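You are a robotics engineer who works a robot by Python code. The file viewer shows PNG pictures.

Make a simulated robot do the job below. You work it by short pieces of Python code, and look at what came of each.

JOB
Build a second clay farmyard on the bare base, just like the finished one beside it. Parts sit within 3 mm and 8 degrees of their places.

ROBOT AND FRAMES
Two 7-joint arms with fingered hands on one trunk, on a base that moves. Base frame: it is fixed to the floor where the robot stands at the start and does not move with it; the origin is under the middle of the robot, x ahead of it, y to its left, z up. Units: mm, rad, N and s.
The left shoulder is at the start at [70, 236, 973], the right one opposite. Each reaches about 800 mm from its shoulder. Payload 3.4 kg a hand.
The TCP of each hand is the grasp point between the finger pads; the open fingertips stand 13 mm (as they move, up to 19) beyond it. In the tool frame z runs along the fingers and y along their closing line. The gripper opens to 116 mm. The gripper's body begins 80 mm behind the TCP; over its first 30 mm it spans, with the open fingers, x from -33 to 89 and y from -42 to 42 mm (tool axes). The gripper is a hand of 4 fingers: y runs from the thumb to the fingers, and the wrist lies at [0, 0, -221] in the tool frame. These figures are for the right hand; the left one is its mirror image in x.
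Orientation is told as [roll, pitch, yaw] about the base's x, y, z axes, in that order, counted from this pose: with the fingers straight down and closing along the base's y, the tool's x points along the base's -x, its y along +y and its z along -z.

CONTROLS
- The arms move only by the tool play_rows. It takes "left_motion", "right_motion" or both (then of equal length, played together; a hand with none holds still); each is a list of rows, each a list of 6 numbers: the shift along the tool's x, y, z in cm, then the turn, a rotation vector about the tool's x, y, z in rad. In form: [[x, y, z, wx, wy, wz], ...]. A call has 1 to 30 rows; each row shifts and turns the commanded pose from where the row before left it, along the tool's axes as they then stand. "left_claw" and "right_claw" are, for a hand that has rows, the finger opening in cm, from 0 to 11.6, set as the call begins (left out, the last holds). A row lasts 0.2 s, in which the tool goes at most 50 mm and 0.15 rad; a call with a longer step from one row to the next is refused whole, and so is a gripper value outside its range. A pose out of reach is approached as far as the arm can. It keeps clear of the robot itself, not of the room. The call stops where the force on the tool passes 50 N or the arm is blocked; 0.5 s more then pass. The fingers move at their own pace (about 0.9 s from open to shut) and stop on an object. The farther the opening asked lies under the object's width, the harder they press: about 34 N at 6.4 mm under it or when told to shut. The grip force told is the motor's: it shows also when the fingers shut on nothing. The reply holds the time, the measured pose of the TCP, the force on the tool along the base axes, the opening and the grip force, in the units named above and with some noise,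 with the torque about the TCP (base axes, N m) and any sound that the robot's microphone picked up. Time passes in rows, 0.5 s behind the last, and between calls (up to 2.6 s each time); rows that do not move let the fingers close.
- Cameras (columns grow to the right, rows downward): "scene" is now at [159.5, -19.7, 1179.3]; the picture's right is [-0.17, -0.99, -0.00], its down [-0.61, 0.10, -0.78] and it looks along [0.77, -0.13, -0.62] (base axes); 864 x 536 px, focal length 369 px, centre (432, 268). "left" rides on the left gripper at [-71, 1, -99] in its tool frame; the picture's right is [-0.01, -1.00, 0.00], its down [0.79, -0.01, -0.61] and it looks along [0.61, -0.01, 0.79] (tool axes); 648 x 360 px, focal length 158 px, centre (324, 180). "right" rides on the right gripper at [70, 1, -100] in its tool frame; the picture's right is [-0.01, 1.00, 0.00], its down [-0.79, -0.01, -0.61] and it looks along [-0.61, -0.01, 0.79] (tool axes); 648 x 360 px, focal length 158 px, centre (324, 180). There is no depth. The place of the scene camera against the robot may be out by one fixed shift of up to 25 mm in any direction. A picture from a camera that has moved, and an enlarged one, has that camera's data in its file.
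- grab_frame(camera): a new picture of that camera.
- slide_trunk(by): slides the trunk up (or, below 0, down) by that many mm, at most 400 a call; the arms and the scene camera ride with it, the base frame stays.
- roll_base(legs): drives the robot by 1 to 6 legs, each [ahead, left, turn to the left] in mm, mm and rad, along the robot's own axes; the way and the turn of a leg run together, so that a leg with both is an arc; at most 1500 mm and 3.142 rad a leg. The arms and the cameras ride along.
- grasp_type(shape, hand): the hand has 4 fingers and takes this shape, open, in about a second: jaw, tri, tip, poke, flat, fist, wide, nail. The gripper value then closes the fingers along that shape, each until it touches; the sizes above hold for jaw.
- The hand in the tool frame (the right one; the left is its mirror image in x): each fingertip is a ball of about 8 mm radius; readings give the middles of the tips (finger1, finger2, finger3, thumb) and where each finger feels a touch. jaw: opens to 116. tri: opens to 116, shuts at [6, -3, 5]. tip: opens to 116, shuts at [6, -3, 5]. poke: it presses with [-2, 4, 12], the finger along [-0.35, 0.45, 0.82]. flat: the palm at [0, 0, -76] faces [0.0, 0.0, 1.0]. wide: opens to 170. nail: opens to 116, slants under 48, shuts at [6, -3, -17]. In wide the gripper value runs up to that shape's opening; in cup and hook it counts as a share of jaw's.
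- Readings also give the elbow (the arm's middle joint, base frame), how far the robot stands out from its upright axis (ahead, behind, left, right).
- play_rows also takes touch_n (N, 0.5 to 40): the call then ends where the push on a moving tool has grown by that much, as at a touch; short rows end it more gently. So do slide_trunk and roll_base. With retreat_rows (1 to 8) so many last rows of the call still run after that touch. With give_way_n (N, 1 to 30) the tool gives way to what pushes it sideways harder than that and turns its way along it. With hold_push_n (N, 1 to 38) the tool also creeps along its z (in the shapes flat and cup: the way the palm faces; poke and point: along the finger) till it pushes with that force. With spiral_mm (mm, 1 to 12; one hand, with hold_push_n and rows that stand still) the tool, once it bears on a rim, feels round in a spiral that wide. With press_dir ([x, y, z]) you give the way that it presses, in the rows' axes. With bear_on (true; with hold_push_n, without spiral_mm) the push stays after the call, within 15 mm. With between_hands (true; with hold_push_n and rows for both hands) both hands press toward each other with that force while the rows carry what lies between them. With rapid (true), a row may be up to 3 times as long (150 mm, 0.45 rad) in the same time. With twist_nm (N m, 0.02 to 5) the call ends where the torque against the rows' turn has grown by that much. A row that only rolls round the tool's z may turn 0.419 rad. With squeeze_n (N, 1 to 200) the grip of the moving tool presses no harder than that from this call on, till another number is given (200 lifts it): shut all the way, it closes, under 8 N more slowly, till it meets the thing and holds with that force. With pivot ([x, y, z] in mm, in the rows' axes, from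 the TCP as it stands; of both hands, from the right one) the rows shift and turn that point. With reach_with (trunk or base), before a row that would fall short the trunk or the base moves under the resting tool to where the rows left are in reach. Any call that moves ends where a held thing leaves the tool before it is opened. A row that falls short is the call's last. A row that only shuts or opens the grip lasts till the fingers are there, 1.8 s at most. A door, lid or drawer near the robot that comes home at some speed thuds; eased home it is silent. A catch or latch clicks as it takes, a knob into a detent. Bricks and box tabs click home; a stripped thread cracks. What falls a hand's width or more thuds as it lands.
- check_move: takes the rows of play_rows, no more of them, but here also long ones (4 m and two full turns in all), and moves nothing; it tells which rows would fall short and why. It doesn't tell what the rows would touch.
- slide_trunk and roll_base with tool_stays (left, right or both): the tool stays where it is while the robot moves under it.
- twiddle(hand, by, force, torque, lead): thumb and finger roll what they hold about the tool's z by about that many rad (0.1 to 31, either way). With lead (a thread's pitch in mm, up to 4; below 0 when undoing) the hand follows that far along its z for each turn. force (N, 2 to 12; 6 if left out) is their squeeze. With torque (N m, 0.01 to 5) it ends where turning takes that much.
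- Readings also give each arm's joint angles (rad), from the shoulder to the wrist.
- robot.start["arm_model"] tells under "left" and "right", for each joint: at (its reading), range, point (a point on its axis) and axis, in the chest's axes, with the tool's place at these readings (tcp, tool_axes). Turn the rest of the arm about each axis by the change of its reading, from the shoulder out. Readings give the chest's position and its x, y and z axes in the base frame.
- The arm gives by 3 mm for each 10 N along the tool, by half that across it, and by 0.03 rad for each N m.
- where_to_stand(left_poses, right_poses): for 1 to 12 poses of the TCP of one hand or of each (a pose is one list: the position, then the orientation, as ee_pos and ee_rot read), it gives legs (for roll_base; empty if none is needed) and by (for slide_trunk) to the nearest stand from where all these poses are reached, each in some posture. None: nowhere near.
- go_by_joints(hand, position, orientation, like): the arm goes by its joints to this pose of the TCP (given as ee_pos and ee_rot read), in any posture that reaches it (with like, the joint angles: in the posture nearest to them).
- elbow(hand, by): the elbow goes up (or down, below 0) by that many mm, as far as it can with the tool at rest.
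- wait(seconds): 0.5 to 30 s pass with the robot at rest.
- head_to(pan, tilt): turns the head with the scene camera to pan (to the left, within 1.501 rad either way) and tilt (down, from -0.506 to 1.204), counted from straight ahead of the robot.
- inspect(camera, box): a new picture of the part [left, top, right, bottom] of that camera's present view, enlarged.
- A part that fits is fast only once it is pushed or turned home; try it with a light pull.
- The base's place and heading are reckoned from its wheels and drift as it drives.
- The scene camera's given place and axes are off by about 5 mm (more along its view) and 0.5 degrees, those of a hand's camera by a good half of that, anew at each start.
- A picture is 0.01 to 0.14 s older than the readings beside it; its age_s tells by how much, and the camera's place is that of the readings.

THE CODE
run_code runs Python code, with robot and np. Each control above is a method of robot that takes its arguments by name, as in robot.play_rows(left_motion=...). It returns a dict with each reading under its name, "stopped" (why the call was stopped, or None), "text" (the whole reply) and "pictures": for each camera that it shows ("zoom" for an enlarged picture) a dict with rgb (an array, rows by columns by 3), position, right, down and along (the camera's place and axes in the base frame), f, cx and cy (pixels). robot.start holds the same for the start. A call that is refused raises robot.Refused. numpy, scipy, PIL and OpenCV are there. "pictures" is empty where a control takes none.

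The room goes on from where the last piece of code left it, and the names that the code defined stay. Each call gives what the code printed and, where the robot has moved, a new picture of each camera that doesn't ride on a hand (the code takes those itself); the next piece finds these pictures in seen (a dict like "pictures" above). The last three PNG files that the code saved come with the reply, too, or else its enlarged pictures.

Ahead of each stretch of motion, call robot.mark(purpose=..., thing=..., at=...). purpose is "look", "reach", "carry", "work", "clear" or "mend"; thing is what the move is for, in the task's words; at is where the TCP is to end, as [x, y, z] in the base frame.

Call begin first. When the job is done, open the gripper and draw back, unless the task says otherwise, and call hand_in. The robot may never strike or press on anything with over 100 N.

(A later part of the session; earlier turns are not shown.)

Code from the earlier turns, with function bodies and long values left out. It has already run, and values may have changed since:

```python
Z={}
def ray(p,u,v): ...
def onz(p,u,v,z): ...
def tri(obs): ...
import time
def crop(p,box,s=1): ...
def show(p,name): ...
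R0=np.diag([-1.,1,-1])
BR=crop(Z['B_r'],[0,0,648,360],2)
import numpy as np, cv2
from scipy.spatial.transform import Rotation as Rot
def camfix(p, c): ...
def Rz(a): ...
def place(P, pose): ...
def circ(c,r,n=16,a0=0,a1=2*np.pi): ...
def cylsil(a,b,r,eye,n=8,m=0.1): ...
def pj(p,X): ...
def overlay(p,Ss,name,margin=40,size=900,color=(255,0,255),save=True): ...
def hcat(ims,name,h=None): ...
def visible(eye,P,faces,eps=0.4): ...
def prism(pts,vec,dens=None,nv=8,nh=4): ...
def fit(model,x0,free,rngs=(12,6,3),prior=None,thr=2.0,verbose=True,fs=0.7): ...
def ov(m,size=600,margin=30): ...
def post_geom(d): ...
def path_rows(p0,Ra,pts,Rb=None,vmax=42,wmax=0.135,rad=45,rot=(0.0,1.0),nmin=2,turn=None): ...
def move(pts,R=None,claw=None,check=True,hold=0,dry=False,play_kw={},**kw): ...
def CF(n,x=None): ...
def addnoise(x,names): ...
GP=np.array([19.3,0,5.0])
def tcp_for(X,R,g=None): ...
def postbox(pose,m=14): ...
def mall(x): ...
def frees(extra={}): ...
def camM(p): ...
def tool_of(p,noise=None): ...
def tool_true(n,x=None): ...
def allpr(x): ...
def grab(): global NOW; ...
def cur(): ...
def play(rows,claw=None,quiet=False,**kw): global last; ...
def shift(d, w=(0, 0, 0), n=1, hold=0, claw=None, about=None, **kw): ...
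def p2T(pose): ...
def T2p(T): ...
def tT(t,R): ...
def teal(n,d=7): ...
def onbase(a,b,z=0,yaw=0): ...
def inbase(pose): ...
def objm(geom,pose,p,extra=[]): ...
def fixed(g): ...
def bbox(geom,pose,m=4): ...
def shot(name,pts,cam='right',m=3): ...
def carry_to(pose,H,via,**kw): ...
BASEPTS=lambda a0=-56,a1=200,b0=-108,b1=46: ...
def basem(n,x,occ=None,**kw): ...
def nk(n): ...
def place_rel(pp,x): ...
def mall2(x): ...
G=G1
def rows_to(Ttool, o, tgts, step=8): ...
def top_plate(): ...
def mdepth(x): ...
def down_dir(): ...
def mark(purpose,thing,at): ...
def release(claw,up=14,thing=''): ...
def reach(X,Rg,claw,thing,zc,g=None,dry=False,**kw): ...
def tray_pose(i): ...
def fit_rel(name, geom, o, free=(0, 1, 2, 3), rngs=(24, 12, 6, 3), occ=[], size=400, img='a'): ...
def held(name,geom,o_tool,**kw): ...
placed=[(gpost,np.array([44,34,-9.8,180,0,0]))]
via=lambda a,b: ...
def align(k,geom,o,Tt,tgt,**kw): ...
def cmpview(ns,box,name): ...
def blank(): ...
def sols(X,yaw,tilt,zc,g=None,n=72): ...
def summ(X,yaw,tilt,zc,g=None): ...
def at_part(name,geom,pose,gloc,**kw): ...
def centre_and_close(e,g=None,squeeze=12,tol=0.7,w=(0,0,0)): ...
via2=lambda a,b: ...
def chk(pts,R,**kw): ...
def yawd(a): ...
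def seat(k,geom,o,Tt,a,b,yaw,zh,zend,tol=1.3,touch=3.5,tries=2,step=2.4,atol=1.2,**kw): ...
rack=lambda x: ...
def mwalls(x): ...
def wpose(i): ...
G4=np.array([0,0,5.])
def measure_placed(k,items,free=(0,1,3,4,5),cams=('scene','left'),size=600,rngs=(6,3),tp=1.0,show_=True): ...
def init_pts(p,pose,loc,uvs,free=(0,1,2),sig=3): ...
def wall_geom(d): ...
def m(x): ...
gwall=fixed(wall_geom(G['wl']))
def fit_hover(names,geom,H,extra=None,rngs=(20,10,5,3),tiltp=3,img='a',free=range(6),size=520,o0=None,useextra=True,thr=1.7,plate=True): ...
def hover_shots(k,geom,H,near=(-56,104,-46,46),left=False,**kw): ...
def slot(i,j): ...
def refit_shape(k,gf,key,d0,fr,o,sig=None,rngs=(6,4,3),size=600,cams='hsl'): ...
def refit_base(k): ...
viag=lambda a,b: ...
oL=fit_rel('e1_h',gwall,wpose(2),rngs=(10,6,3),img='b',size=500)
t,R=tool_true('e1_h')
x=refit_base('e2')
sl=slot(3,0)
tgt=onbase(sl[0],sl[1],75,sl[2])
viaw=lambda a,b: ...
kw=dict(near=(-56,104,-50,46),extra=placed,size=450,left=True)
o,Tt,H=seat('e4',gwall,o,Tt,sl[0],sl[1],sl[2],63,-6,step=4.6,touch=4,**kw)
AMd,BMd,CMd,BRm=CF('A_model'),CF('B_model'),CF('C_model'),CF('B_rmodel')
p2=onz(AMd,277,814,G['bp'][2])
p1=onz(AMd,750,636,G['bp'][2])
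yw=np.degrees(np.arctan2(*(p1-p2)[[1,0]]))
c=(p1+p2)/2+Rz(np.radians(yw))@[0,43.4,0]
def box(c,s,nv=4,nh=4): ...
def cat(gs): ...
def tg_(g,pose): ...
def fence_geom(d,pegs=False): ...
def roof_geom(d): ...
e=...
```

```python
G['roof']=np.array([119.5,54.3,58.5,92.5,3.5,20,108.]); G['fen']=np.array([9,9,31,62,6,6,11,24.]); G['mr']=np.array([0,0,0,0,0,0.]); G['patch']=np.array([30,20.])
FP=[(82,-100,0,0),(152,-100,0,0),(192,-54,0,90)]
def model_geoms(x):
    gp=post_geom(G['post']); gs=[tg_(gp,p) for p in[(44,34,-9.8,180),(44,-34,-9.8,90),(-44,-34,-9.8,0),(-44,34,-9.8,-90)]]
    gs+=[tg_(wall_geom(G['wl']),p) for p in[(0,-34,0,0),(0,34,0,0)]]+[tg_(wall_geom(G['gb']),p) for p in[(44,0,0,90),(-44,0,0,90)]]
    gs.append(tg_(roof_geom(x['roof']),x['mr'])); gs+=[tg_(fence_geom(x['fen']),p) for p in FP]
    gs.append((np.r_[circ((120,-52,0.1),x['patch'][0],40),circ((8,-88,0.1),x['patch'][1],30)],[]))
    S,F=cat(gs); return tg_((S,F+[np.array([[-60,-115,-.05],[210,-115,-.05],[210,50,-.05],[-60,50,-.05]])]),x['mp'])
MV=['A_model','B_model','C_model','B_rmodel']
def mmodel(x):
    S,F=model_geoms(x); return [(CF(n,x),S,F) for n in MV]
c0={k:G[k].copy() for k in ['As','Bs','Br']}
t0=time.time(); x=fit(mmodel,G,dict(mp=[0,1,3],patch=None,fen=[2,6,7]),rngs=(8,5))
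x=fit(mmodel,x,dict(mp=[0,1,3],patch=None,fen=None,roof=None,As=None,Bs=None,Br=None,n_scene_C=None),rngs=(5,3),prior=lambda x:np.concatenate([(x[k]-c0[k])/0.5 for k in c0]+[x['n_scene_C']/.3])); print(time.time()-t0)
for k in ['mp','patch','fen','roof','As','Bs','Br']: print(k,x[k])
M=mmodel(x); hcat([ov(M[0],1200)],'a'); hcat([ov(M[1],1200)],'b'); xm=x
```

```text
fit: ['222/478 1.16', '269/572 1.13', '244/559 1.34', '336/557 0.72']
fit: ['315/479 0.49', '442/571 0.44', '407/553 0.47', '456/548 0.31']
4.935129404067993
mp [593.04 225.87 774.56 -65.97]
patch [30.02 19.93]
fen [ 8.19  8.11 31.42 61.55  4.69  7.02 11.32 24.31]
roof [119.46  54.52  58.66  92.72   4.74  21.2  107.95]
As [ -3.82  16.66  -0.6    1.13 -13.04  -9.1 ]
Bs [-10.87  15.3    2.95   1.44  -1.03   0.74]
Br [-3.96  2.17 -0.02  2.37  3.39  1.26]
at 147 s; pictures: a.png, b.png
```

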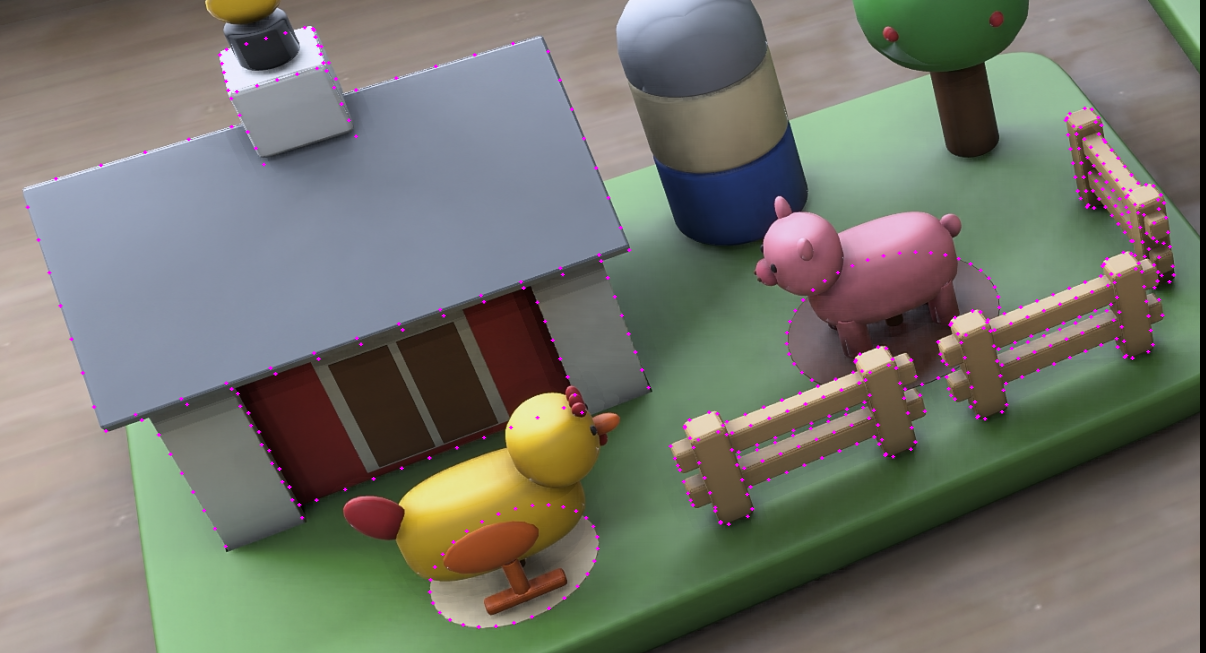

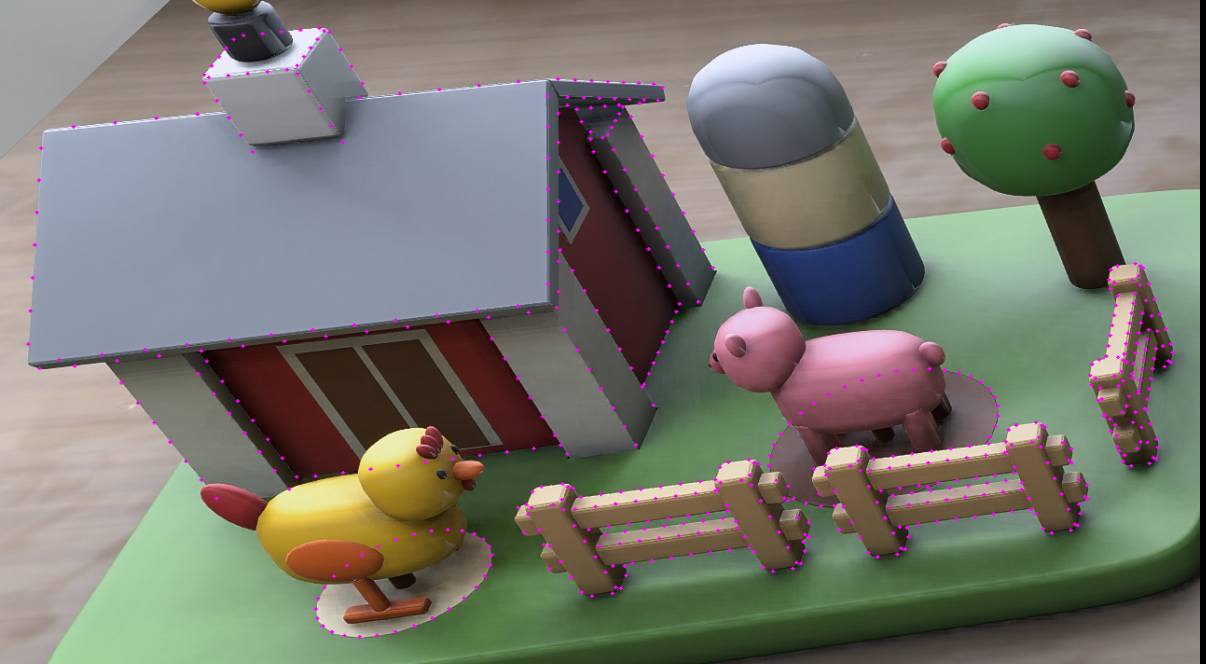

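```python
for k in ['mp','patch','fen','roof','As','Bs','Br']: G[k]=xm[k]
AMd,BMd,CMd,BRm=CF('A_model'),CF('B_model'),CF('C_model'),CF('B_rmodel')
def mt(a,b,c=None,org=(0,0,0)):
    X,e=tri([(AMd,*a),(BMd,*b)]+([(BRm,*c)] if c else [])); return (X-G['mp'][:3])@Rz(np.radians(G['mp'][3]))-org,e
for nm,v in dict(beak=((702,670),(535,656),(438,361)),tail=((441,777),(283,695),(482,421)),head=((641,690),(472,661),(447,374)),eye=((688,679),(507,661)),foot0=((571,876),(406,813)),foot1=((651,842),(490,800)),body=((570,775),(420,715),(466,385)),wing=((571,809),(391,751))).items(): print('hen',nm,*mt(*v,org=(8,-88,0)))
for nm,v in dict(snout=((878,503),(803,541)),head=((919,481),(847,526),(319,306)),tail=((1085,450),(1032,531),(278,237)),ear0=((897,430),(838,472),(302,325)),ear1=((922,477),(821,522),(336,308)),body=((1010,497),(953,562),(302,258)),leg=((1080,535),(1018,615))).items(): print('pig',nm,*mt(*v,org=(120,-52,0)))
for nm,v in dict(tail=((328,165),(296,116),(315,594)),head=((249,175),(221,113),(329,613)),comb=((241,157),(209,94),(327,619)),body=((295,197),(272,141),(323,595)),beak=((224,182),(197,115))).items(): print('vane',nm,*mt(*v,org=(0,0,108)))
print('crown',*mt((1073,188),(1140,269),(114,288),org=(170,16,0)))
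hcat([crop(Z['A_model'],[390,600,740,920],1.5)['rgb'],crop(Z['B_model'],[230,590,580,850],1.5)['rgb']],'a')
```

```text
hen beak [31.42  0.06 34.01] [0.64, 0.39, 0.94]
hen tail [-23.18   0.26  31.45] [0.25, 0.28, 0.21]
hen head [18.8   0.68 33.81] [0.23, 0.97, 0.78]
hen eye [28.65 -5.23 37.08] [0.01, 0.01]
hen foot0 [ -7.86 -13.15   2.08] [0.05, 0.05]
hen foot1 [  9.22 -11.25   0.8 ] [0.07, 0.07]
hen body [-0.82 -0.69 20.9 ] [1.35, 1.17, 1.81]
hen wing [ -2.3  -11.9   20.09] [0.21, 0.21]
pig snout [-30.04  -1.14  33.1 ] [0.47, 0.47]
pig head [-19.39   0.51  34.52] [0.19, 0.24, 0.22]
pig tail [21.77 -0.41 26.5 ] [0.06, 0.12, 0.17]
pig ear0 [-19.6    9.87  44.47] [0.06, 0.13, 0.07]
pig ear1 [-19.51  -9.96  43.46] [0.24, 0.16, 0.38]
pig body [ 1.01 -0.74 20.1 ] [0.5, 0.47, 0.79]
pig leg [ 13.62 -10.09   8.01] [0.34, 0.34]
vane tail [ 8.39 -0.4  23.39] [0.1, 0.02, 0.12]
vane head [-6.11  0.12 25.5 ] [0.22, 0.15, 0.31]
vane comb [-5.96  0.69 29.61] [0.34, 0.65, 0.96]
vane body [-0.24  0.69 17.65] [0.16, 0.24, 0.31]
vane beak [-10.91  -0.3   25.82] [0.05, 0.05]
crown [-0.09  0.22 58.83] [0.1, 0.49, 0.48]
at 147 s; pictures: a.png
```

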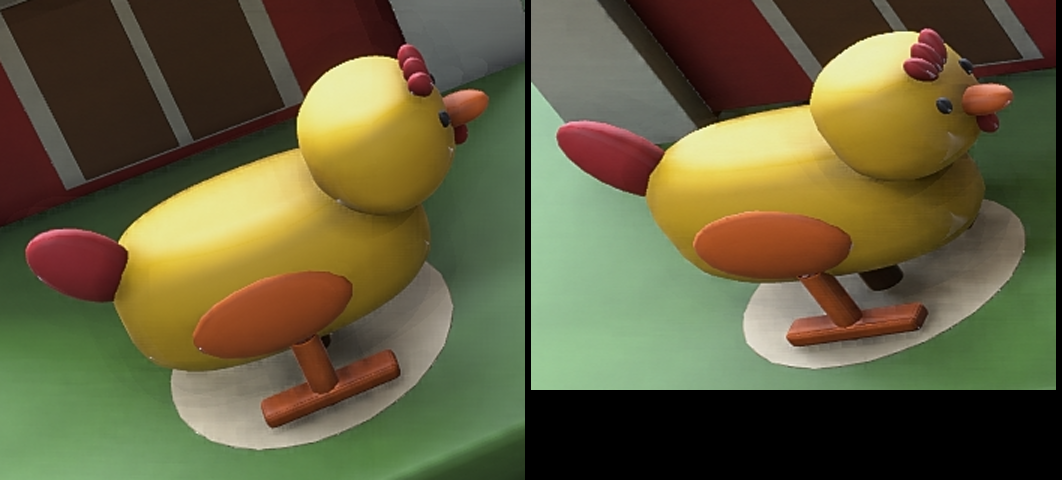

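```python
lib5=r'''
def supp(N,ax,p1,p2):
    # support point of ((|y|^p2+|z|^p2)^(p1/p2)+|x|^p1)=1 scaled by ax
    M=N*ax; q1,q2=p1/(p1-1),p2/(p2-1); r=(np.abs(M[:,1])**q2+np.abs(M[:,2])**q2)**(1/q2)+1e-12; h=(np.abs(M[:,0])**q1+r**q1)**(1/q1)
    x=np.sign(M[:,0])*(np.abs(M[:,0])/h)**(q1-1); k=(r/h)**(q1-1)
    return np.c_[x,k*np.sign(M[:,1])*(np.abs(M[:,1])/r)**(q2-1),k*np.sign(M[:,2])*(np.abs(M[:,2])/r)**(q2-1)]*ax
def blob(c,ax,eye,pitch=0,p1=2,p2=2,n=28,vert=False):
    R=Rot.from_euler('y',-np.radians(pitch)).as_matrix()
    if vert: R=np.array([[0,1,0],[0,0,1],[1,0,0.]]); ax=[ax[2],ax[0],ax[1]]
    e=R.T@(np.array(eye)-c); D=np.linalg.norm(e); e=e/D; ax=np.array(ax,float)
    u=np.cross(e,[0.31,0.57,0.76]); u/=np.linalg.norm(u); v=np.cross(e,u); a=np.linspace(0,2*np.pi,n,endpoint=False)[:,None]; m=np.cos(a)*u+np.sin(a)*v; N=m
    for i in range(3):
        P=supp(N,ax,p1,p2); s=((P*m).sum(1)/(D-P@e))[:,None]; N=m+s*e
    P=supp(N,ax,p1,p2); T=np.cross(N,e); T/=np.linalg.norm(T,axis=1)[:,None]
    Q=e*D+(P-e*D)*(D/(D-P@e))[:,None]*(1-0.35*ax.min()/D)
    return np.stack([P,P+0.2*T],1)@R.T+c,[Q@R.T+c]
def cyl(c,r,z0,z1,eye,n=24,ns=6,top=True,bot=True):
    x,y=c; S=[cylsil((x,y,z0),(x,y,z1),r,eye,ns,0.15)]
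    if top: S.append(circ((x,y,z1),r,n))
    if bot: S.append(circ((x,y,z0),r,n))
    rr=r-0.25; a=np.linspace(0,2*np.pi,24,endpoint=False); ring=lambda z:np.c_[x+rr*np.cos(a),y+rr*np.sin(a),0*a+z]
    s=cylsil((x,y,z0),(x,y,z1),rr,eye,2,0)[:,0]
    return np.concatenate(S),[ring(z0),ring(z1),s[[0,1,3,2]]]
def hen_geom(d):
    def g(e):
        gs=[blob(np.array([d[0],0,d[1]]),d[2:5],e,0,d[5],d[6],40),blob(np.array([d[7],0,d[8]]),[d[9],d[10],d[11]],e,n=32),blob(np.array([d[12],0,d[13]]),d[14:17],e,d[17],n=20),blob(np.array([d[18],0,d[19]]),[d[20],d[21],d[21]],e,n=12)]
        gs+=[blob(np.array([d[22],s*d[23],d[24]]),d[25:28],e,n=16) for s in(-1,1)]+[box((d[28],s*d[29],0),d[30:33],nv=1,nh=[4,1,4,1]) for s in(-1,1)]
        return cat(gs)
    return g
def pig_geom(d):
    def g(e):
        gs=[blob(np.array([d[0],0,d[1]]),d[2:5],e,0,d[5],d[6],40),blob(np.array([d[7],0,d[8]]),[d[9],d[10],d[11]],e,n=32),blob(np.array([d[12],0,d[13]]),[d[14]]*3,e,n=14),blob(np.array([d[15],0,d[16]]),d[17:20],e,n=14)]
        gs+=[blob(np.array([d[20],s*d[21],d[22]]),d[23:26],e,n=12) for s in(-1,1)]+[cyl((d[26]+u*d[27],s*d[28]),d[29],0,10,e,n=10,ns=3,top=False) for s in(-1,1) for u in(-1,1)]
        return cat(gs)
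    return g
def vane_geom(d):
    def g(e):
        return cat([cyl((0,0),d[0],0,d[1],e,n=20,ns=5),blob(np.array([d[2],0,d[3]]),d[4:7],e,n=24),blob(np.array([d[7],0,d[8]]),[d[9]]*3,e,n=16),blob(np.array([d[10],0,d[11]]),d[12:15],e,d[15],n=18),blob(np.array([d[16],0,d[17]]),[d[18],d[19],d[19]],e,n=8),blob(np.array([d[20],0,d[21]]),d[22:25],e,n=10)])
    return g
'''
open('lib5.py','w').write(lib5); exec(lib5)
G['hen']=np.array([0,20.5,22,12.5,12.5,2.6,2.2, 19,34,11.3,11.3,11.3, -23.5,31.5,8,3,5,-40, 31.4,34,4,2.2, -2.3,11.9,20,11,2.5,6, 0.5,12,18,4,2.6])
G['pig']=np.array([0,20.5,21,12.5,12.5,2.6,2.2, 19.4,34.5,11.3,11.3,11.3, -21.8,26.5,3, 30,33,3,4.5,3.7, 19.5,9.9,44,2.2,2.2,4, 0,13.6,10,3.3])
G['vane']=np.array([7,11, 0,17.5,8,4.5,5, 6.1,25.5,3.6, -8.4,23.4,5,1.8,3.2,-60, 10.9,25.8,1.8,1.1, 6,29.6,2.5,1,1.7])
MP=dict(hen=np.array([8,-88,0,0,0,0.]),pig=np.array([120,-52,0,180,0,0.]),vane=np.array([0,0,108,180,0,0.])); GF=dict(hen=hen_geom,pig=pig_geom,vane=vane_geom)
mocc=model_geoms(G)[1]; ims=[]
for nm in MP:
    def m(x): return [objm(GF[nm](x[nm]),T2p(p2T(G['mp'])@p2T(x['o'])),CF(n),mocc) for n in MV+(['B_lall'] if nm=='pig' else [])]
    d0=G[nm].copy(); sg=np.ones(len(d0))*1.0; sg[{'hen':[17],'pig':[],'vane':[15]}[nm]]=15
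    if nm!='vane': sg[5:7]=0.3
    x=fit(m,{nm:d0,'o':MP[nm]},{nm:None,'o':[3]},rngs=(10,6,4,3),prior=lambda x:(x[nm]-d0)/sg); G[nm]=x[nm]; print(nm,x[nm],x['o'],x['_sd'][-1]); ims+=[ov(q,400,12) for q in m(x)[:2]]
hcat(ims[:4],'a'); hcat(ims[4:],'b')
```

```text
fit: ['53/71 0.28', '58/84 0.56', '59/80 0.50', '61/85 0.40']
hen [ -0.1   19.81  21.46  11.65  13.53   2.76   2.39  19.02  34.63  10.04  12.07  11.31 -22.44  31.74   7.8    3.18   4.86 -57.1   31.13  33.9    3.62   2.42
  -1.95  12.95  20.12  10.77   2.12   6.51   0.58  10.83  18.19   6.53   0.09] [  8.   -88.     0.    -0.32   0.     0.  ] 0.19519888645973907
fit: ['53/73 0.44', '46/78 0.75', '52/89 0.80', '54/80 0.70', '53/88 0.79']
pig [  0.    19.81  21.22  12.48  13.61   2.78   2.36  19.13  34.33  10.21  12.02  11.45 -21.1   25.92   3.45  29.16  32.5    3.03   4.42   3.66  19.73  10.3
  43.8    2.     2.38   3.63   0.1   13.48   7.97   3.05] [120.  -52.    0.  179.8   0.    0. ] 0.1440169215048864
fit: ['54/79 0.62', '55/80 0.61', '54/76 0.47', '54/76 0.45']
vane [  6.84  11.08   0.04  17.69   7.88   3.73   6.42   6.29  25.14   3.26  -8.07  22.76   5.55   1.14   3.01 -62.22  10.63  25.31   1.86   0.95   6.12  30.15
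   2.4    0.68   1.48] [  0.     0.   108.   179.26   0.     0.  ] 0.8892192858920253
at 147 s; pictures: a.png, b.png
```

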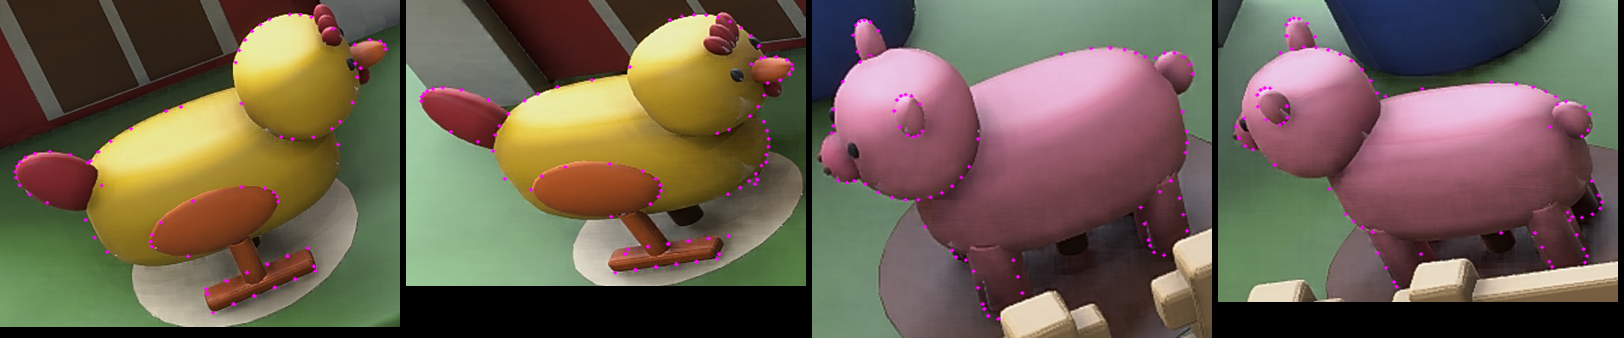

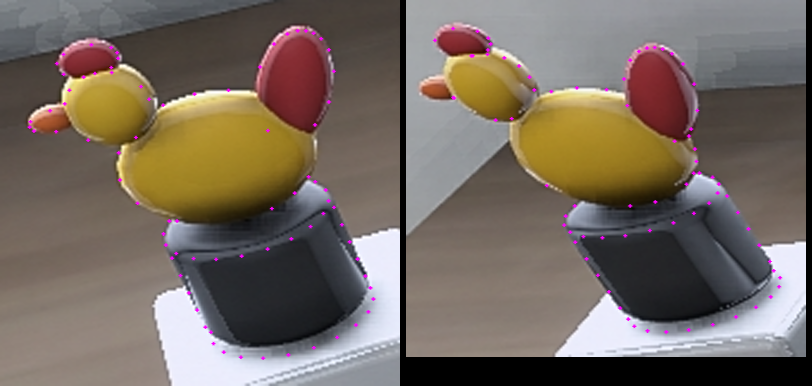

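```python
G['hen'][28:33]=[0.6,12.1,18.2,4.2,2.6]
def ring_geom(d):
    r,h,rh=d[:3]
    def g(e):
        S,F=blob(np.array([0,0,h/2]),[r,r,h/2],e,0,d[3],2,64,vert=True); F=[F[0]]
        return np.r_[S,cylsil((0,0,3),(0,0,h-3),r,e,5),circ((0,0,h),rh,20)],[]
    return g
def dome_geom(d):
    def g(e):
        S,F=blob(np.array([0,0,d[1]]),[d[0],d[0],d[2]],e,0,d[3],2,64,vert=True); S=S.copy(); return S,[np.array([[-40,-40,0],[40,-40,0],[40,40,0],[-40,40,0.]])]
    return g
def crown_geom(d):
    return lambda e:blob(np.array([0,0,d[1]]),[d[0],d[0],d[1]],e,0,d[2],2,64,vert=True)
def trunk_geom(d):
    r,h,rp,hp,hb=d[:5]
    return lambda e:cat([cyl((0,0),r,0,h,e,n=16,ns=10),cyl((0,0),rp,h,h+hp-3,e,ns=5,top=False,bot=False),(circ((0,0,h+hp),d[5],10),[]),cyl((0,0),rp,-hb+3,0,e,ns=4,top=False,bot=False)])
A=CF('A_tray'); Dt=CF('D_tray'); St=CF('S_tray'); L=CF('C_lbase')
for nm,a,b in [('beige hole',(560,424),(1382,322)),('dome',(632,420),(1076,320)),('trunk top',(549,210),(884,830)),('trunk sh',(542,243),(925,812)),('hen head',(415,320),(1339,813)),('hen tail',(456,288),(1165,843)),('vane head',(555,321),(1026,668)),('vane tail',(586,338),(998,588)),('cup pin',(722,167),(243,722)),('ridge0',(633,257),(731,683)),('ridge1',(778,186),(90,693))]: print(nm,tri([(A,*a),(Dt,*b)]))
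show(crop(Z['d1_tray'],[0,0,3000,3000],0.4),'a'); show(crop(Z['c1_tray'],[0,0,3000,3000],0.5),'b'); show(crop(Z['W_tray'],[0,0,3000,3000],0.4),'c')
```

```text
beige hole (array([ 832.93, -458.74,  797.61]), [0.2, 0.2])
dome (array([ 864.21, -509.74,  780.16]), [0.64, 0.64])
trunk top (array([ 948.27, -503.82,  831.18]), [0.43, 0.43])
trunk sh (array([ 953.03, -506.96,  815.42]), [0.05, 0.05])
hen head (array([ 917.35, -439.19,  802.58]), [0.22, 0.22])
hen tail (array([ 944.27, -469.23,  802.37]), [0.22, 0.22])
vane head (array([ 925.12, -503.95,  794.25]), [0.24, 0.24])
vane tail (array([ 913.21, -511.78,  791.7 ]), [0.28, 0.28])
cup pin (array([ 983.84, -598.79,  830.56]), [0.58, 0.58])
ridge0 (array([ 948.94, -545.18,  808.55]), [0.92, 0.92])
ridge1 (array([1017.74, -651.57,  806.42]), [0.09, 0.09])
at 147 s; pictures: a.png, b.png, c.png
```

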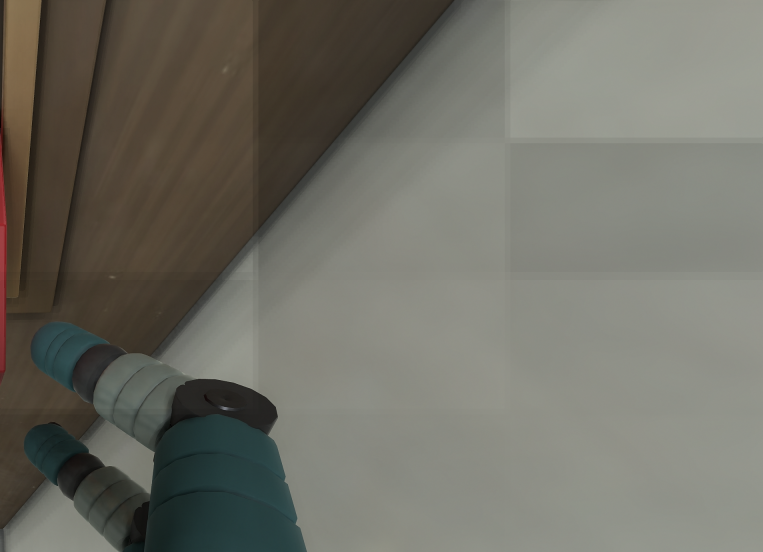

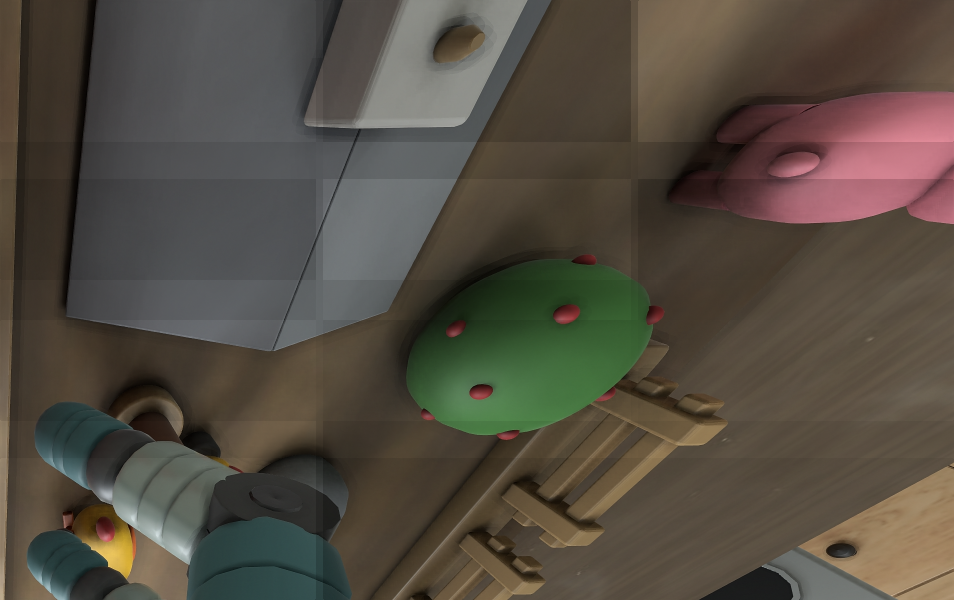

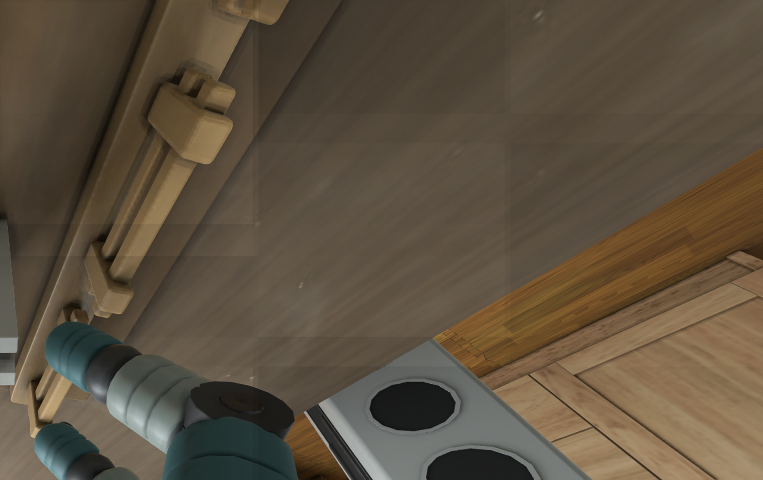

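```python
def ring_geom(d):
    r,h,rh,b=d[:4]
    def g(e):
        S,F=cyl((0,0),r,b*.3,h-b*.3,e,n=24,ns=6,top=False,bot=False)
        a0=np.arctan2(e[1],e[0]); el=np.arctan2(e[2]-h,np.hypot(e[0],e[1])-r*0); k=np.sin(el); c=np.cos(el)
        far=circ((0,0,h-b+b*c),r-b+b*k,16,a0+np.pi/2+.15,a0+1.5*np.pi-.15); near=circ((0,0,b-b*c),r-b+b*k,16,a0-np.pi/2+.15,a0+np.pi/2-.15)
        return np.r_[S,far,near,circ((0,0,h),rh,16)],[f*[.93,.93,1] for f in F]
    return g
def m(x):
    out=[]
    for n in MV+['B_lall']:
        p=CF(n); P=lambda a,b,z:T2p(p2T(G['mp'])@p2T([a,b,z,0]))
        oms=[objm(ring_geom(x['ring']),P(98,24,0),p),objm(ring_geom(x['ring']),P(98,24,x['ring'][1]),p),objm(dome_geom(x['dome']),P(98,24,2*x['ring'][1]),p),objm(crown_geom(x['crown']),P(170,16,x['cz'][0]),p),objm(trunk_geom(x['trunk']),P(170,16,0),p)]
        def occ(oms=oms,p=p):
            e=p2T(P(98,24,2*x['ring'][1])); return sum([oms[i][2]() for i in(0,1,3,4)],[])+mocc+[f@e[:3,:3].T+e[:3,3] for f in blob(np.array([0,0,x['dome'][1]]),[x['dome'][0],x['dome'][0],x['dome'][2]],e[:3,:3].T@(p['position']-e[:3,3]),vert=True)[1]]
        out.append((p,np.concatenate([o_[1] for o_ in oms]),occ))
    return out
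x=dict(ring=np.array([18,24,3.5,2]),dome=np.array([18,6,18,2.]),crown=np.array([25,21,2.2]),cz=np.array([38.]),trunk=np.array([7.5,38,4,14,10,2.5]))
x=fit(m,x,dict(ring=[0,1],dome=[0,1,2],crown=None,cz=None,trunk=[0]),rngs=(16,10,6,3)); print(x); hcat([ov(q,500) for q in m(x)[:2]],'a'); xr=x
```

```text
fit: ['122/169 0.62', '126/170 0.49', '128/163 0.55', '133/163 0.25', '96/133 0.52']
{'ring': array([20.05, 28.22,  3.5 ,  2.  ]), 'dome': array([20.17,  2.34,  8.96,  2.  ]), 'crown': array([25.89, 22.04,  2.45]), 'cz': array([36.59]), 'trunk': array([ 8.38, 38.  ,  4.  , 14.  , 10.  ,  2.5 ]), '_sd': array([0.03, 0.06, 0.04, 0.13, 0.12, 0.06, 0.23, 0.05, 0.24, 0.03])}
at 147 s; pictures: a.png
```

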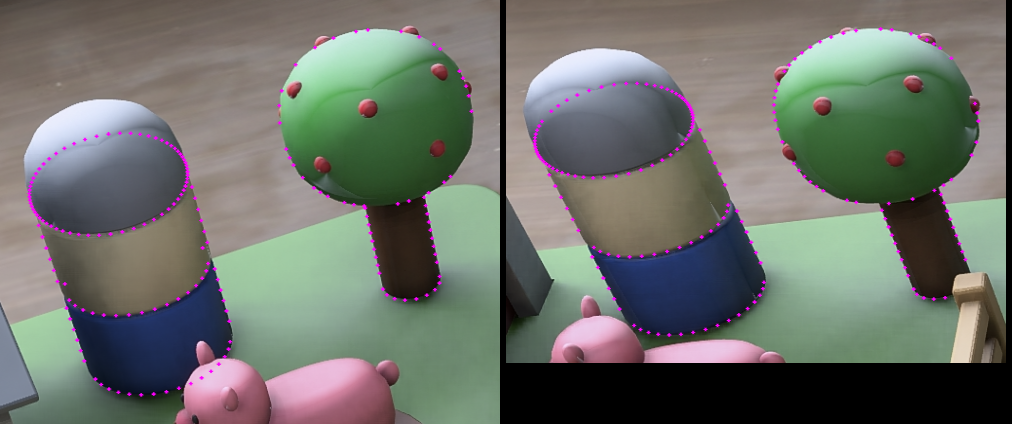

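```python
xr['dome']=np.array([20,3,20,2.2]); xr['ring'][:2]=[20,28]
x=fit(m,xr,dict(ring=[0,1],dome=[0,1,2,3],crown=None,cz=None,trunk=[0]),rngs=(14,8,5,3),prior=lambda x:[(x['dome'][3]-2.2)/.2]); print(x); im0=ov(m(x)[0],450)
for k in ['ring','dome','crown','cz','trunk']: G[k]=x[k]
tz=G['tz'][0]; C1=CF('c1_tray'); addnoise(G,['c1_tray','W_tray','e1_tray'])
TP=dict(beige=[833,-459,tz,0],dome=[864,-510,tz,0],hen=[929.5,-453,tz,132],vane=[920,-507.5,tz,33],roof=[983.4,-598.5,tz-55.5,-57.8],trunk=[950,-505,tz+9,0])
X=onz(A,822,372,tz+22); TP['crown']=[X[0],X[1],tz,0]
X=onz(A,1087,325,tz+28); TP['blue']=[X[0],X[1],tz,0]
h=onz(A,1074,361,tz+34.3); tl=onz(A,958,346,tz+26); c=(h*21.1+tl*19.1)/40.2; TP['pig']=[c[0],c[1],tz,np.degrees(np.arctan2(h[1]-tl[1],h[0]-tl[0]))]; print('pig len',np.linalg.norm(h-tl))
for i,(a,b) in enumerate([((694,546),(764,502)),((801,477),(866,437)),((899,413),(959,379))]):
    p,q=onz(A,*a,tz+10+31.4),onz(A,*b,tz+10+31.4); TP[f'f{i}']=[*(p+q)[:2]/2,tz+10,np.degrees(np.arctan2(q[1]-p[1],q[0]-p[0]))]; print(np.linalg.norm(p-q))
TP={k:np.r_[v,0,0] for k,v in TP.items()}; print(TP)
def GEO(x=None):
    x=x or G
    return dict(beige=ring_geom(x['ring']),blue=ring_geom(x['ring']),dome=dome_geom(x['dome']),hen=hen_geom(x['hen']),pig=pig_geom(x['pig']),vane=vane_geom(x['vane']),roof=fixed(roof_geom(x['roof'])),trunk=trunk_geom(x['trunk']),crown=crown_geom(x['crown']),**{f'f{i}':fixed(fence_geom(x['fen'])) for i in range(3)})
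def trayov(n,size=1200):
    p=CF(n); ge=GEO(); oms=[objm(ge[k],TP[k],p) for k in TP]; S=np.concatenate([o_[1][visible(p['position'],o_[1][:,0],o_[2]())] for o_ in oms]); S=S[(S[:,0]-p['position'])@p['along']>20]; return overlay(p,S,'',20,size,save=False)
hcat([im0,trayov('A_tray',1100)],'a')
```

```text
fit: ['140/178 0.53', '134/170 0.45', '128/162 0.53', '147/169 0.29', '101/135 0.50']
{'ring': array([20.05, 28.22,  3.5 ,  2.  ]), 'dome': array([19.97,  7.11, 17.27,  2.17]), 'crown': array([25.95, 22.11,  2.43]), 'cz': array([36.53]), 'trunk': array([ 8.38, 38.  ,  4.  , 14.  , 10.  ,  2.5 ]), '_sd': array([0.03, 0.06, 0.05, 0.13, 0.2 , 0.04, 0.06, 0.22, 0.05, 0.23, 0.03])}
pig len 41.81390763194118
45.071042085242176
45.576895730622454
43.870738764331776
{'beige': array([ 833.  , -459.  ,  769.92,    0.  ,    0.  ,    0.  ]), 'dome': array([ 864.  , -510.  ,  769.92,    0.  ,    0.  ,    0.  ]), 'hen': array([ 929.5 , -453.  ,  769.92,  132.  ,    0.  ,    0.  ]), 'vane': array([ 920.  , -507.5 ,  769.92,   33.  ,    0.  ,    0.  ]), 'roof': array([ 983.4 , -598.5 ,  714.42,  -57.8 ,    0.  ,    0.  ]), 'trunk': array([ 950.  , -505.  ,  778.92,    0.  ,    0.  ,    0.  ]), 'crown': array([ 869.41, -587.04,  769.92,    0.  ,    0.  ,    0.  ]), 'blue': array([ 881.15, -705.6 ,  769.92,    0.  ,    0.  ,    0.  ]), 'pig': array([ 856.59, -657.64,  769.92, -149.3 ,    0.  ,    0.  ]), 'f0': array([ 731.5 , -463.17,  779.92,  -58.11,    0.  ,    0.  ]), 'f1': array([ 769.69, -523.67,  779.92,  -58.47,    0.  ,    0.  ]), 'f2': array([ 807.95, -584.44,  779.92,  -59.89,    0.  ,    0.  ])}
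at 147 s; pictures: a.png
```

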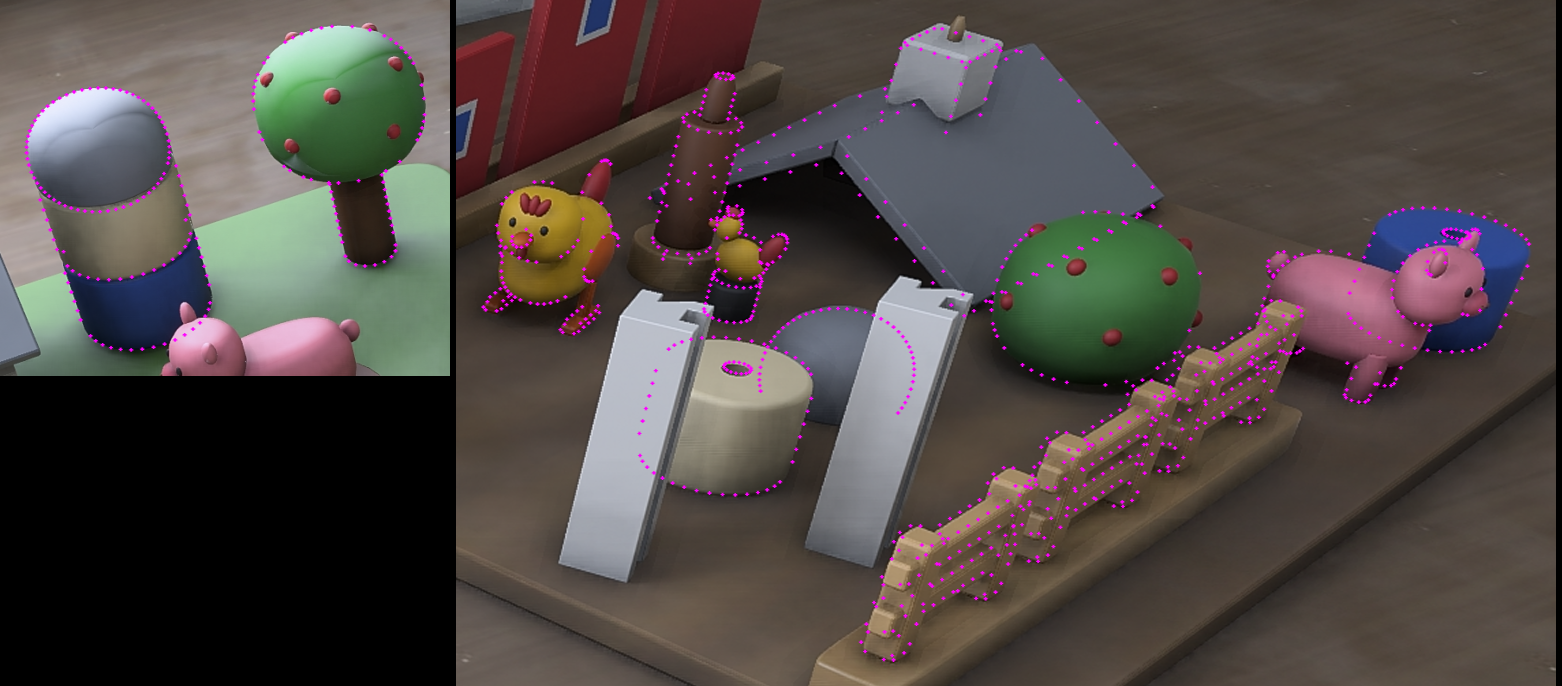

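```python
for n in ['c1_tray','e1_tray','W_tray','S_tray','D_tray']: teal(n)
TVW=['A_tray','D_tray','S_tray','c1_tray','e1_tray','W_tray']
def inview(n,k):
    p=CF(n); X=TP[k][:3]+[0,0,75 if k=='roof' else 15]
    if (X-p['position'])@p['along']<20: return False
    u,v=pj(p,X); Hh,Ww=p['rgb'].shape[:2]; return -30<u<Ww+30 and -30<v<Hh+30
VK={n:[k for k in TP if inview(n,k)] for n in TVW}; print(VK)
def mtray(x):
    ge=GEO(x); out=[]
    for n in TVW:
        p=CF(n,x); oms=[objm(ge[k],x['T'+k],p) for k in VK[n]]
        out.append((p,np.concatenate([o_[1] for o_ in oms]),lambda oms=oms:sum([o_[2]() for o_ in oms],[])+[np.array([[600,-200,tz-.3],[1200,-200,tz-.3],[1200,-900,tz-.3],[600,-900,tz-.3]])]))
    return out
x=dict(G); x.update({'T'+k:v for k,v in TP.items()}); ns=[nk(n) for n in TVW[1:]]
fr={'T'+k:([0,1,3] if k in('hen','pig','vane') else [0,1,2,3] if k in('roof','f0','f1','f2') else [0,1,2] if k=='trunk' else [0,1]) for k in TP}; fr.update({k:None for k in ns})
n0={k:G[k].copy() for k in ns}
pri=lambda x:np.concatenate([(x[k]-n0[k])/(0.3 if k=='n_right_D' else 1) for k in ns]+[(x['T'+k]-TP[k])/3 for k in TP])
t0=time.time(); x=fit(mtray,x,fr,rngs=(14,8,4),prior=pri); print(time.time()-t0)
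for k in TP: print(k,x['T'+k],x['T'+k]-TP[k])
print([x[k] for k in ns]); M=mtray(x); hcat([ov(M[1],750),ov(M[3],750)],'a'); xt=x
```

```text
{'A_tray': ['beige', 'dome', 'hen', 'vane', 'roof', 'trunk', 'crown', 'blue', 'pig', 'f0', 'f1', 'f2'], 'D_tray': ['beige', 'dome', 'hen', 'vane', 'roof', 'trunk', 'crown'], 'S_tray': ['beige', 'dome', 'hen', 'vane', 'roof', 'trunk'], 'c1_tray': ['beige', 'dome', 'hen', 'vane', 'roof', 'trunk', 'crown', 'pig', 'f1', 'f2'], 'e1_tray': ['beige', 'dome', 'hen', 'vane', 'trunk', 'crown', 'f1', 'f2'], 'W_tray': ['f0', 'f1']}
fit: ['460/805 0.81', '266/469 0.79', '162/321 0.96', '176/381 1.22', '137/342 1.45', '67/140 1.04']
42.06228566169739
beige [ 832.58 -458.45  769.92    0.      0.      0.  ] [-0.42  0.55  0.    0.    0.    0.  ]
dome [ 865.5  -511.06  769.92    0.      0.      0.  ] [ 1.5  -1.06  0.    0.    0.    0.  ]
hen [ 928.73 -452.41  769.92  132.71    0.      0.  ] [-0.77  0.59  0.    0.71  0.    0.  ]
vane [ 919.18 -506.65  769.92   32.82    0.      0.  ] [-0.82  0.85  0.   -0.18  0.    0.  ]
roof [ 984.26 -599.06  715.37  -58.16    0.      0.  ] [ 0.86 -0.56  0.95 -0.36  0.    0.  ]
trunk [ 948.24 -503.95  780.41    0.      0.      0.  ] [-1.76  1.05  1.49  0.    0.    0.  ]
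crown [ 871.38 -587.95  769.92    0.      0.      0.  ] [ 1.97 -0.91  0.    0.    0.    0.  ]
blue [ 880.66 -704.39  769.92    0.      0.      0.  ] [-0.49  1.21  0.    0.    0.    0.  ]
pig [ 855.28 -656.58  769.92 -148.35    0.      0.  ] [-1.32  1.07  0.    0.95  0.    0.  ]
f0 [ 728.38 -461.75  781.29  -57.84    0.      0.  ] [-3.11  1.42  1.37  0.27  0.    0.  ]
f1 [ 766.72 -523.09  781.28  -57.97    0.      0.  ] [-2.97  0.58  1.36  0.51  0.    0.  ]
f2 [ 805.08 -584.06  780.83  -57.89    0.      0.  ] [-2.87  0.39  0.91  2.    0.    0.  ]
[array([ 0.17,  0.62, -0.51, -0.12,  0.91,  0.7 ]), array([-1.28,  1.12,  0.77,  1.08, -0.31,  2.01]), array([ 1.62,  0.6 , -0.05,  0.43, -0.61,  0.11]), array([ 0.84, -0.12,  0.38,  0.35,  0.83,  1.22]), array([ 1.52,  0.05,  2.08, -0.31,  0.14, -0.1 ])]
at 147 s; pictures: a.png
```

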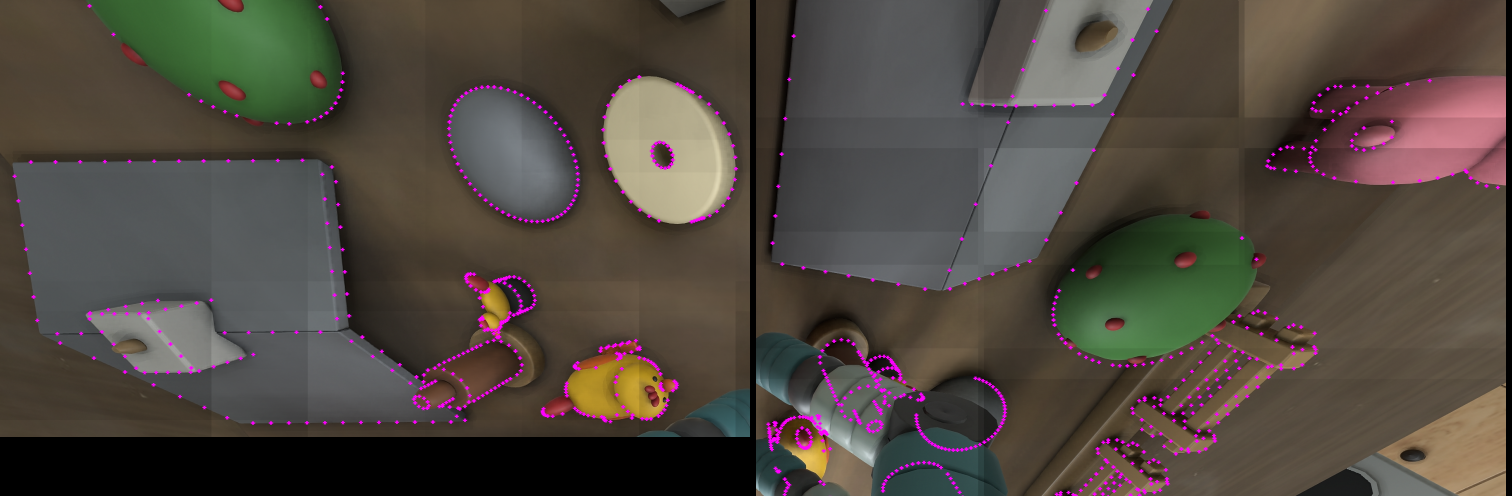

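```python
for k in TP: TP[k]=xt['T'+k]
def in_tool_plane(p,u,v,xp=19):
    t,R=tool_of(p); o,d=ray(camfix(p,G['right']),u,v); o=R.T@(o-t); d=R.T@d; s=(xp-o[0])/d[0]; X=o+d*s
    return X,s
for nm,uv,rp in [('tip',(1555,875),68),('dip',(1462,938),72),('pip',(1190,1130),135)]:
    X,s=in_tool_plane(Z['D_tray'],*uv); print('35',nm,X,rp*s/949*0.9)
D2=crop(Z['D_f'],[0,0,648,360],2)
for nm,uv in [('f tip',(735,297)),('f dip',(765,315)),('f pip',(860,370)),('f mcp',(850,540)),('t mcp',(465,540))]: print('35',nm,in_tool_plane(D2,*uv)[0])
for nm,uv in [('t tip',(462,297)),('t dip',(457,320)),('t pip',(420,385)),('f tip',(840,295)),('f pip',(880,380))]: print('116',nm,in_tool_plane(BR,*uv)[0])
```

```text
35 tip [ 19.   -26.75   5.16] 7.7878590239224
35 dip [ 19.   -34.14 -10.46] 7.454100339753688
35 pip [ 19.   -48.34 -42.48] 11.614187804579485
35 f tip [19.   29.08 -0.46]
35 f dip [ 19.    35.73 -13.41]
35 f pip [ 19.    50.86 -41.32]
35 f mcp [ 19.    28.28 -80.82]
35 t mcp [ 19.   -28.84 -80.45]
116 t tip [ 19.   -67.68   1.73]
116 t dip [ 19.   -61.6  -14.67]
116 t pip [ 19.   -55.65 -45.44]
116 f tip [19.   66.08  0.27]
116 f pip [ 19.    53.55 -45.12]
at 147 s; pictures: none, as the robot has not moved
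```

```python
from scipy.spatial import cKDTree
def cloud(geom):
    P=[]; rs=np.random.RandomState(0)
    for i in range(60):
        e=rs.randn(3); e[2]=abs(e[2]); e*=400/np.linalg.norm(e); S,F=geom(e); P.append(S[:,0])
        if i==0:
            for f in F:
                if len(f)==4 and np.abs(f).max()<130 and geom(e+50)[1][0] is F[0]:
                    n1,n2=int(np.linalg.norm(f[1]-f[0])/2.5)+2,int(np.linalg.norm(f[3]-f[0])/2.5)+2; u,v=np.meshgrid(np.linspace(0,1,n1),np.linspace(0,1,n2)); P.append(f[0]+u.reshape(-1,1)*(f[1]-f[0])+v.reshape(-1,1)*(f[3]-f[0]))
    return np.unique(np.round(np.concatenate(P)),axis=0)
ge=GEO(); CL={k:cloud(ge[k]) for k in ge}; CL['dome']=CL['dome'][CL['dome'][:,2]>=0]
def handspheres(near,far):
    S=[]
    for sx,gap in((1,near),(-1,far)):
        yt=gap/2+8; yd=yt+np.interp(yt,[6,26,66],[11,8,-5]); yp=np.interp(yt,[6,26,66],[43,49.5,55])
        for sy in(1,-1):
            J=np.array([[19*sx,sy*yt,5,8.3],[19*sx,sy*yd,-11,9],[19*sx,sy*yp,-42,12 if sy<0 else 14],[19*sx,sy*27,-80,13]])
            for i in range(3):
                for t in np.linspace(0,1,7): q=J[i]+(J[i+1]-J[i])*t; q[3]=q[3] if i!=1 else 9.5+(J[2,3]-9.5)*t**4; S.append(q)
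    S+=[[x,y,-98,18] for x in(-15,0,15) for y in(-24,0,24)]+[[76,0,-107,19],[50,0,-115,12]]
    return np.array(S)
def clearance(t,R,near,far,obst,up=40):
    S=handspheres(near,far); C=S[:,:3]@R.T+t; out={}
    for k,tr in obst.items():
        d=min((tr.query(C+[0,0,z])[0]-S[:,3]).min() for z in np.arange(0,up+1,5)); 
        if d<12: out[k]=round(d,1)
    return out,round((C[:,2]-S[:,3]).min(),1)
def tray_obst(keys): return {k:cKDTree(place(CL[k],TP[k])) for k in keys}
BP=dict(hen=[8,-88,0,0],pig=[120,-52,0,180],f0=[82,-100,0,0],f1=[152,-100,0,0],f2=[192,-54,0,90],trunk=[170,16,0,0],crown=[170,16,36.5,0],blue=[98,24,0,0],beige=[98,24,28,0],dome=[98,24,56,0],roof=[0,0,0,0],vane=[0,0,108,180])
barn=np.concatenate([place(cloud(g),pp) for g,pp in placed]); pin=np.array([[98+3*np.cos(a),24+3*np.sin(a),z] for a in np.arange(0,6.2,1) for z in range(0,66,2)])
def base_obst(keys): 
    o={k:cKDTree(place(place(CL[k],BP[k]),G['bp'])) for k in keys}; o['barn']=cKDTree(place(barn,G['bp']))
    if 'blue' not in keys: o['pin']=cKDTree(place(pin,G['bp']))
    return o
def Rroll(yaw,tilt,roll): return Rz(np.radians(yaw))@Rot.from_euler('x',np.radians(roll)).as_matrix()@Rot.from_euler('y',-np.radians(tilt)).as_matrix()@R0
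def plan(k,gloc,g,dpsi,tilt,roll,gaps,ontray,onb,target=None):
    Rl=Rroll(dpsi,tilt,roll); tl=np.array(gloc)-Rl@np.array(g)
    for nm,pose,ob,z0 in(('tray',TP[k],tray_obst(ontray),tz),('base',target if target is not None else onbase(*BP[k]),base_obst(onb),G['bp'][2])):
        T=p2T(pose); t=T[:3,:3]@tl+T[:3,3]; R=T[:3,:3]@Rl
        print(k,nm,'psi',round(pose[3]+dpsi),[(c[0],round(c[1]-z0,1)) for c in [clearance(t,R,n_,f_,ob) for n_,f_ in gaps]])
rest=['trunk','vane','roof','dome','beige','crown','pig','blue','f0','f1','f2']
for roll in [0,8,12]: plan('hen',[0,0,34],G4,0,0,roll,[(36,36),(32,32),(20,2)],rest,[])
for roll in [15,20]: plan('hen',[0,0,22],GP,0,0,roll,[(38,38),(24,0)],rest,[])
```

```text
hen tray psi 133 [({'vane': np.float64(9.1)}, np.float64(25.7)), ({'vane': np.float64(10.2)}, np.float64(25.7)), ({}, np.float64(25.7))]
hen base psi -71 [({'barn': np.float64(0.1)}, np.float64(25.7)), ({'barn': np.float64(0.6)}, np.float64(25.7)), ({'barn': np.float64(5.0)}, np.float64(25.7))]
hen tray psi 133 [({'vane': np.float64(10.9)}, np.float64(22.1)), ({'vane': np.float64(11.9)}, np.float64(22.4)), ({}, np.float64(23.2))]
hen base psi -71 [({'barn': np.float64(4.2)}, np.float64(22.0)), ({'barn': np.float64(5.2)}, np.float64(22.3)), ({'barn': np.float64(11.6)}, np.float64(23.2))]
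hen tray psi 133 [({}, np.float64(20.3)), ({}, np.float64(20.7)), ({}, np.float64(22.0))]
hen base psi -71 [({'barn': np.float64(6.5)}, np.float64(20.3)), ({'barn': np.float64(7.8)}, np.float64(20.7)), ({}, np.float64(21.9))]
hen tray psi 133 [({}, np.float64(6.7)), ({}, np.float64(8.5))]
hen base psi -71 [({'barn': np.float64(3.4)}, np.float64(6.7)), ({'barn': np.float64(10.0)}, np.float64(8.5))]
hen tray psi 133 [({}, np.float64(4.5)), ({}, np.float64(6.9))]
hen base psi -71 [({'barn': np.float64(7.5)}, np.float64(4.4)), ({}, np.float64(6.8))]
at 147 s; pictures: none, as the robot has not moved
```

```python
release(24,thing='barn back wall with two windows')
def grasp_pose(pose,gloc,g,dpsi,tilt,roll):
    Rl=Rroll(dpsi,tilt,roll); T=p2T(pose); return T[:3,:3]@(np.array(gloc)-Rl@np.array(g))+T[:3,3],T[:3,:3]@Rl
gl=[-3,0,34.5]; tg,Rg=grasp_pose(TP['hen'],gl,G4,0,0,10); t,R=cur()
mark('reach','hen',tg)
r=move([t+[0,0,50]],None,vmax=30,check=False,play_kw={}) if False else None
rows,poses=path_rows(t,R,[t+[0,0,72],tg+[0,0,75],tg],Rg,rad=[26,35],rot=(0.15,0.8)); print(robot.check_move(right_motion=rows)['text'][:100])
for n_ in (24,36): print([clearance(p_,R_,n_,n_,base_obst([]),up=0)[0] for p_,R_ in [(t,R)]+poses[:5]])
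```

```text
every row is in reach
right fingertips at the last pose, as now bent (base frame): [[927.0, -484.0, 
[{'barn': np.float64(9.7)}, {'barn': np.float64(8.8)}, {}, {}, {}, {}]
[{'barn': np.float64(11.4)}, {}, {}, {}, {}, {}]
at 148 s; pictures: scene
```

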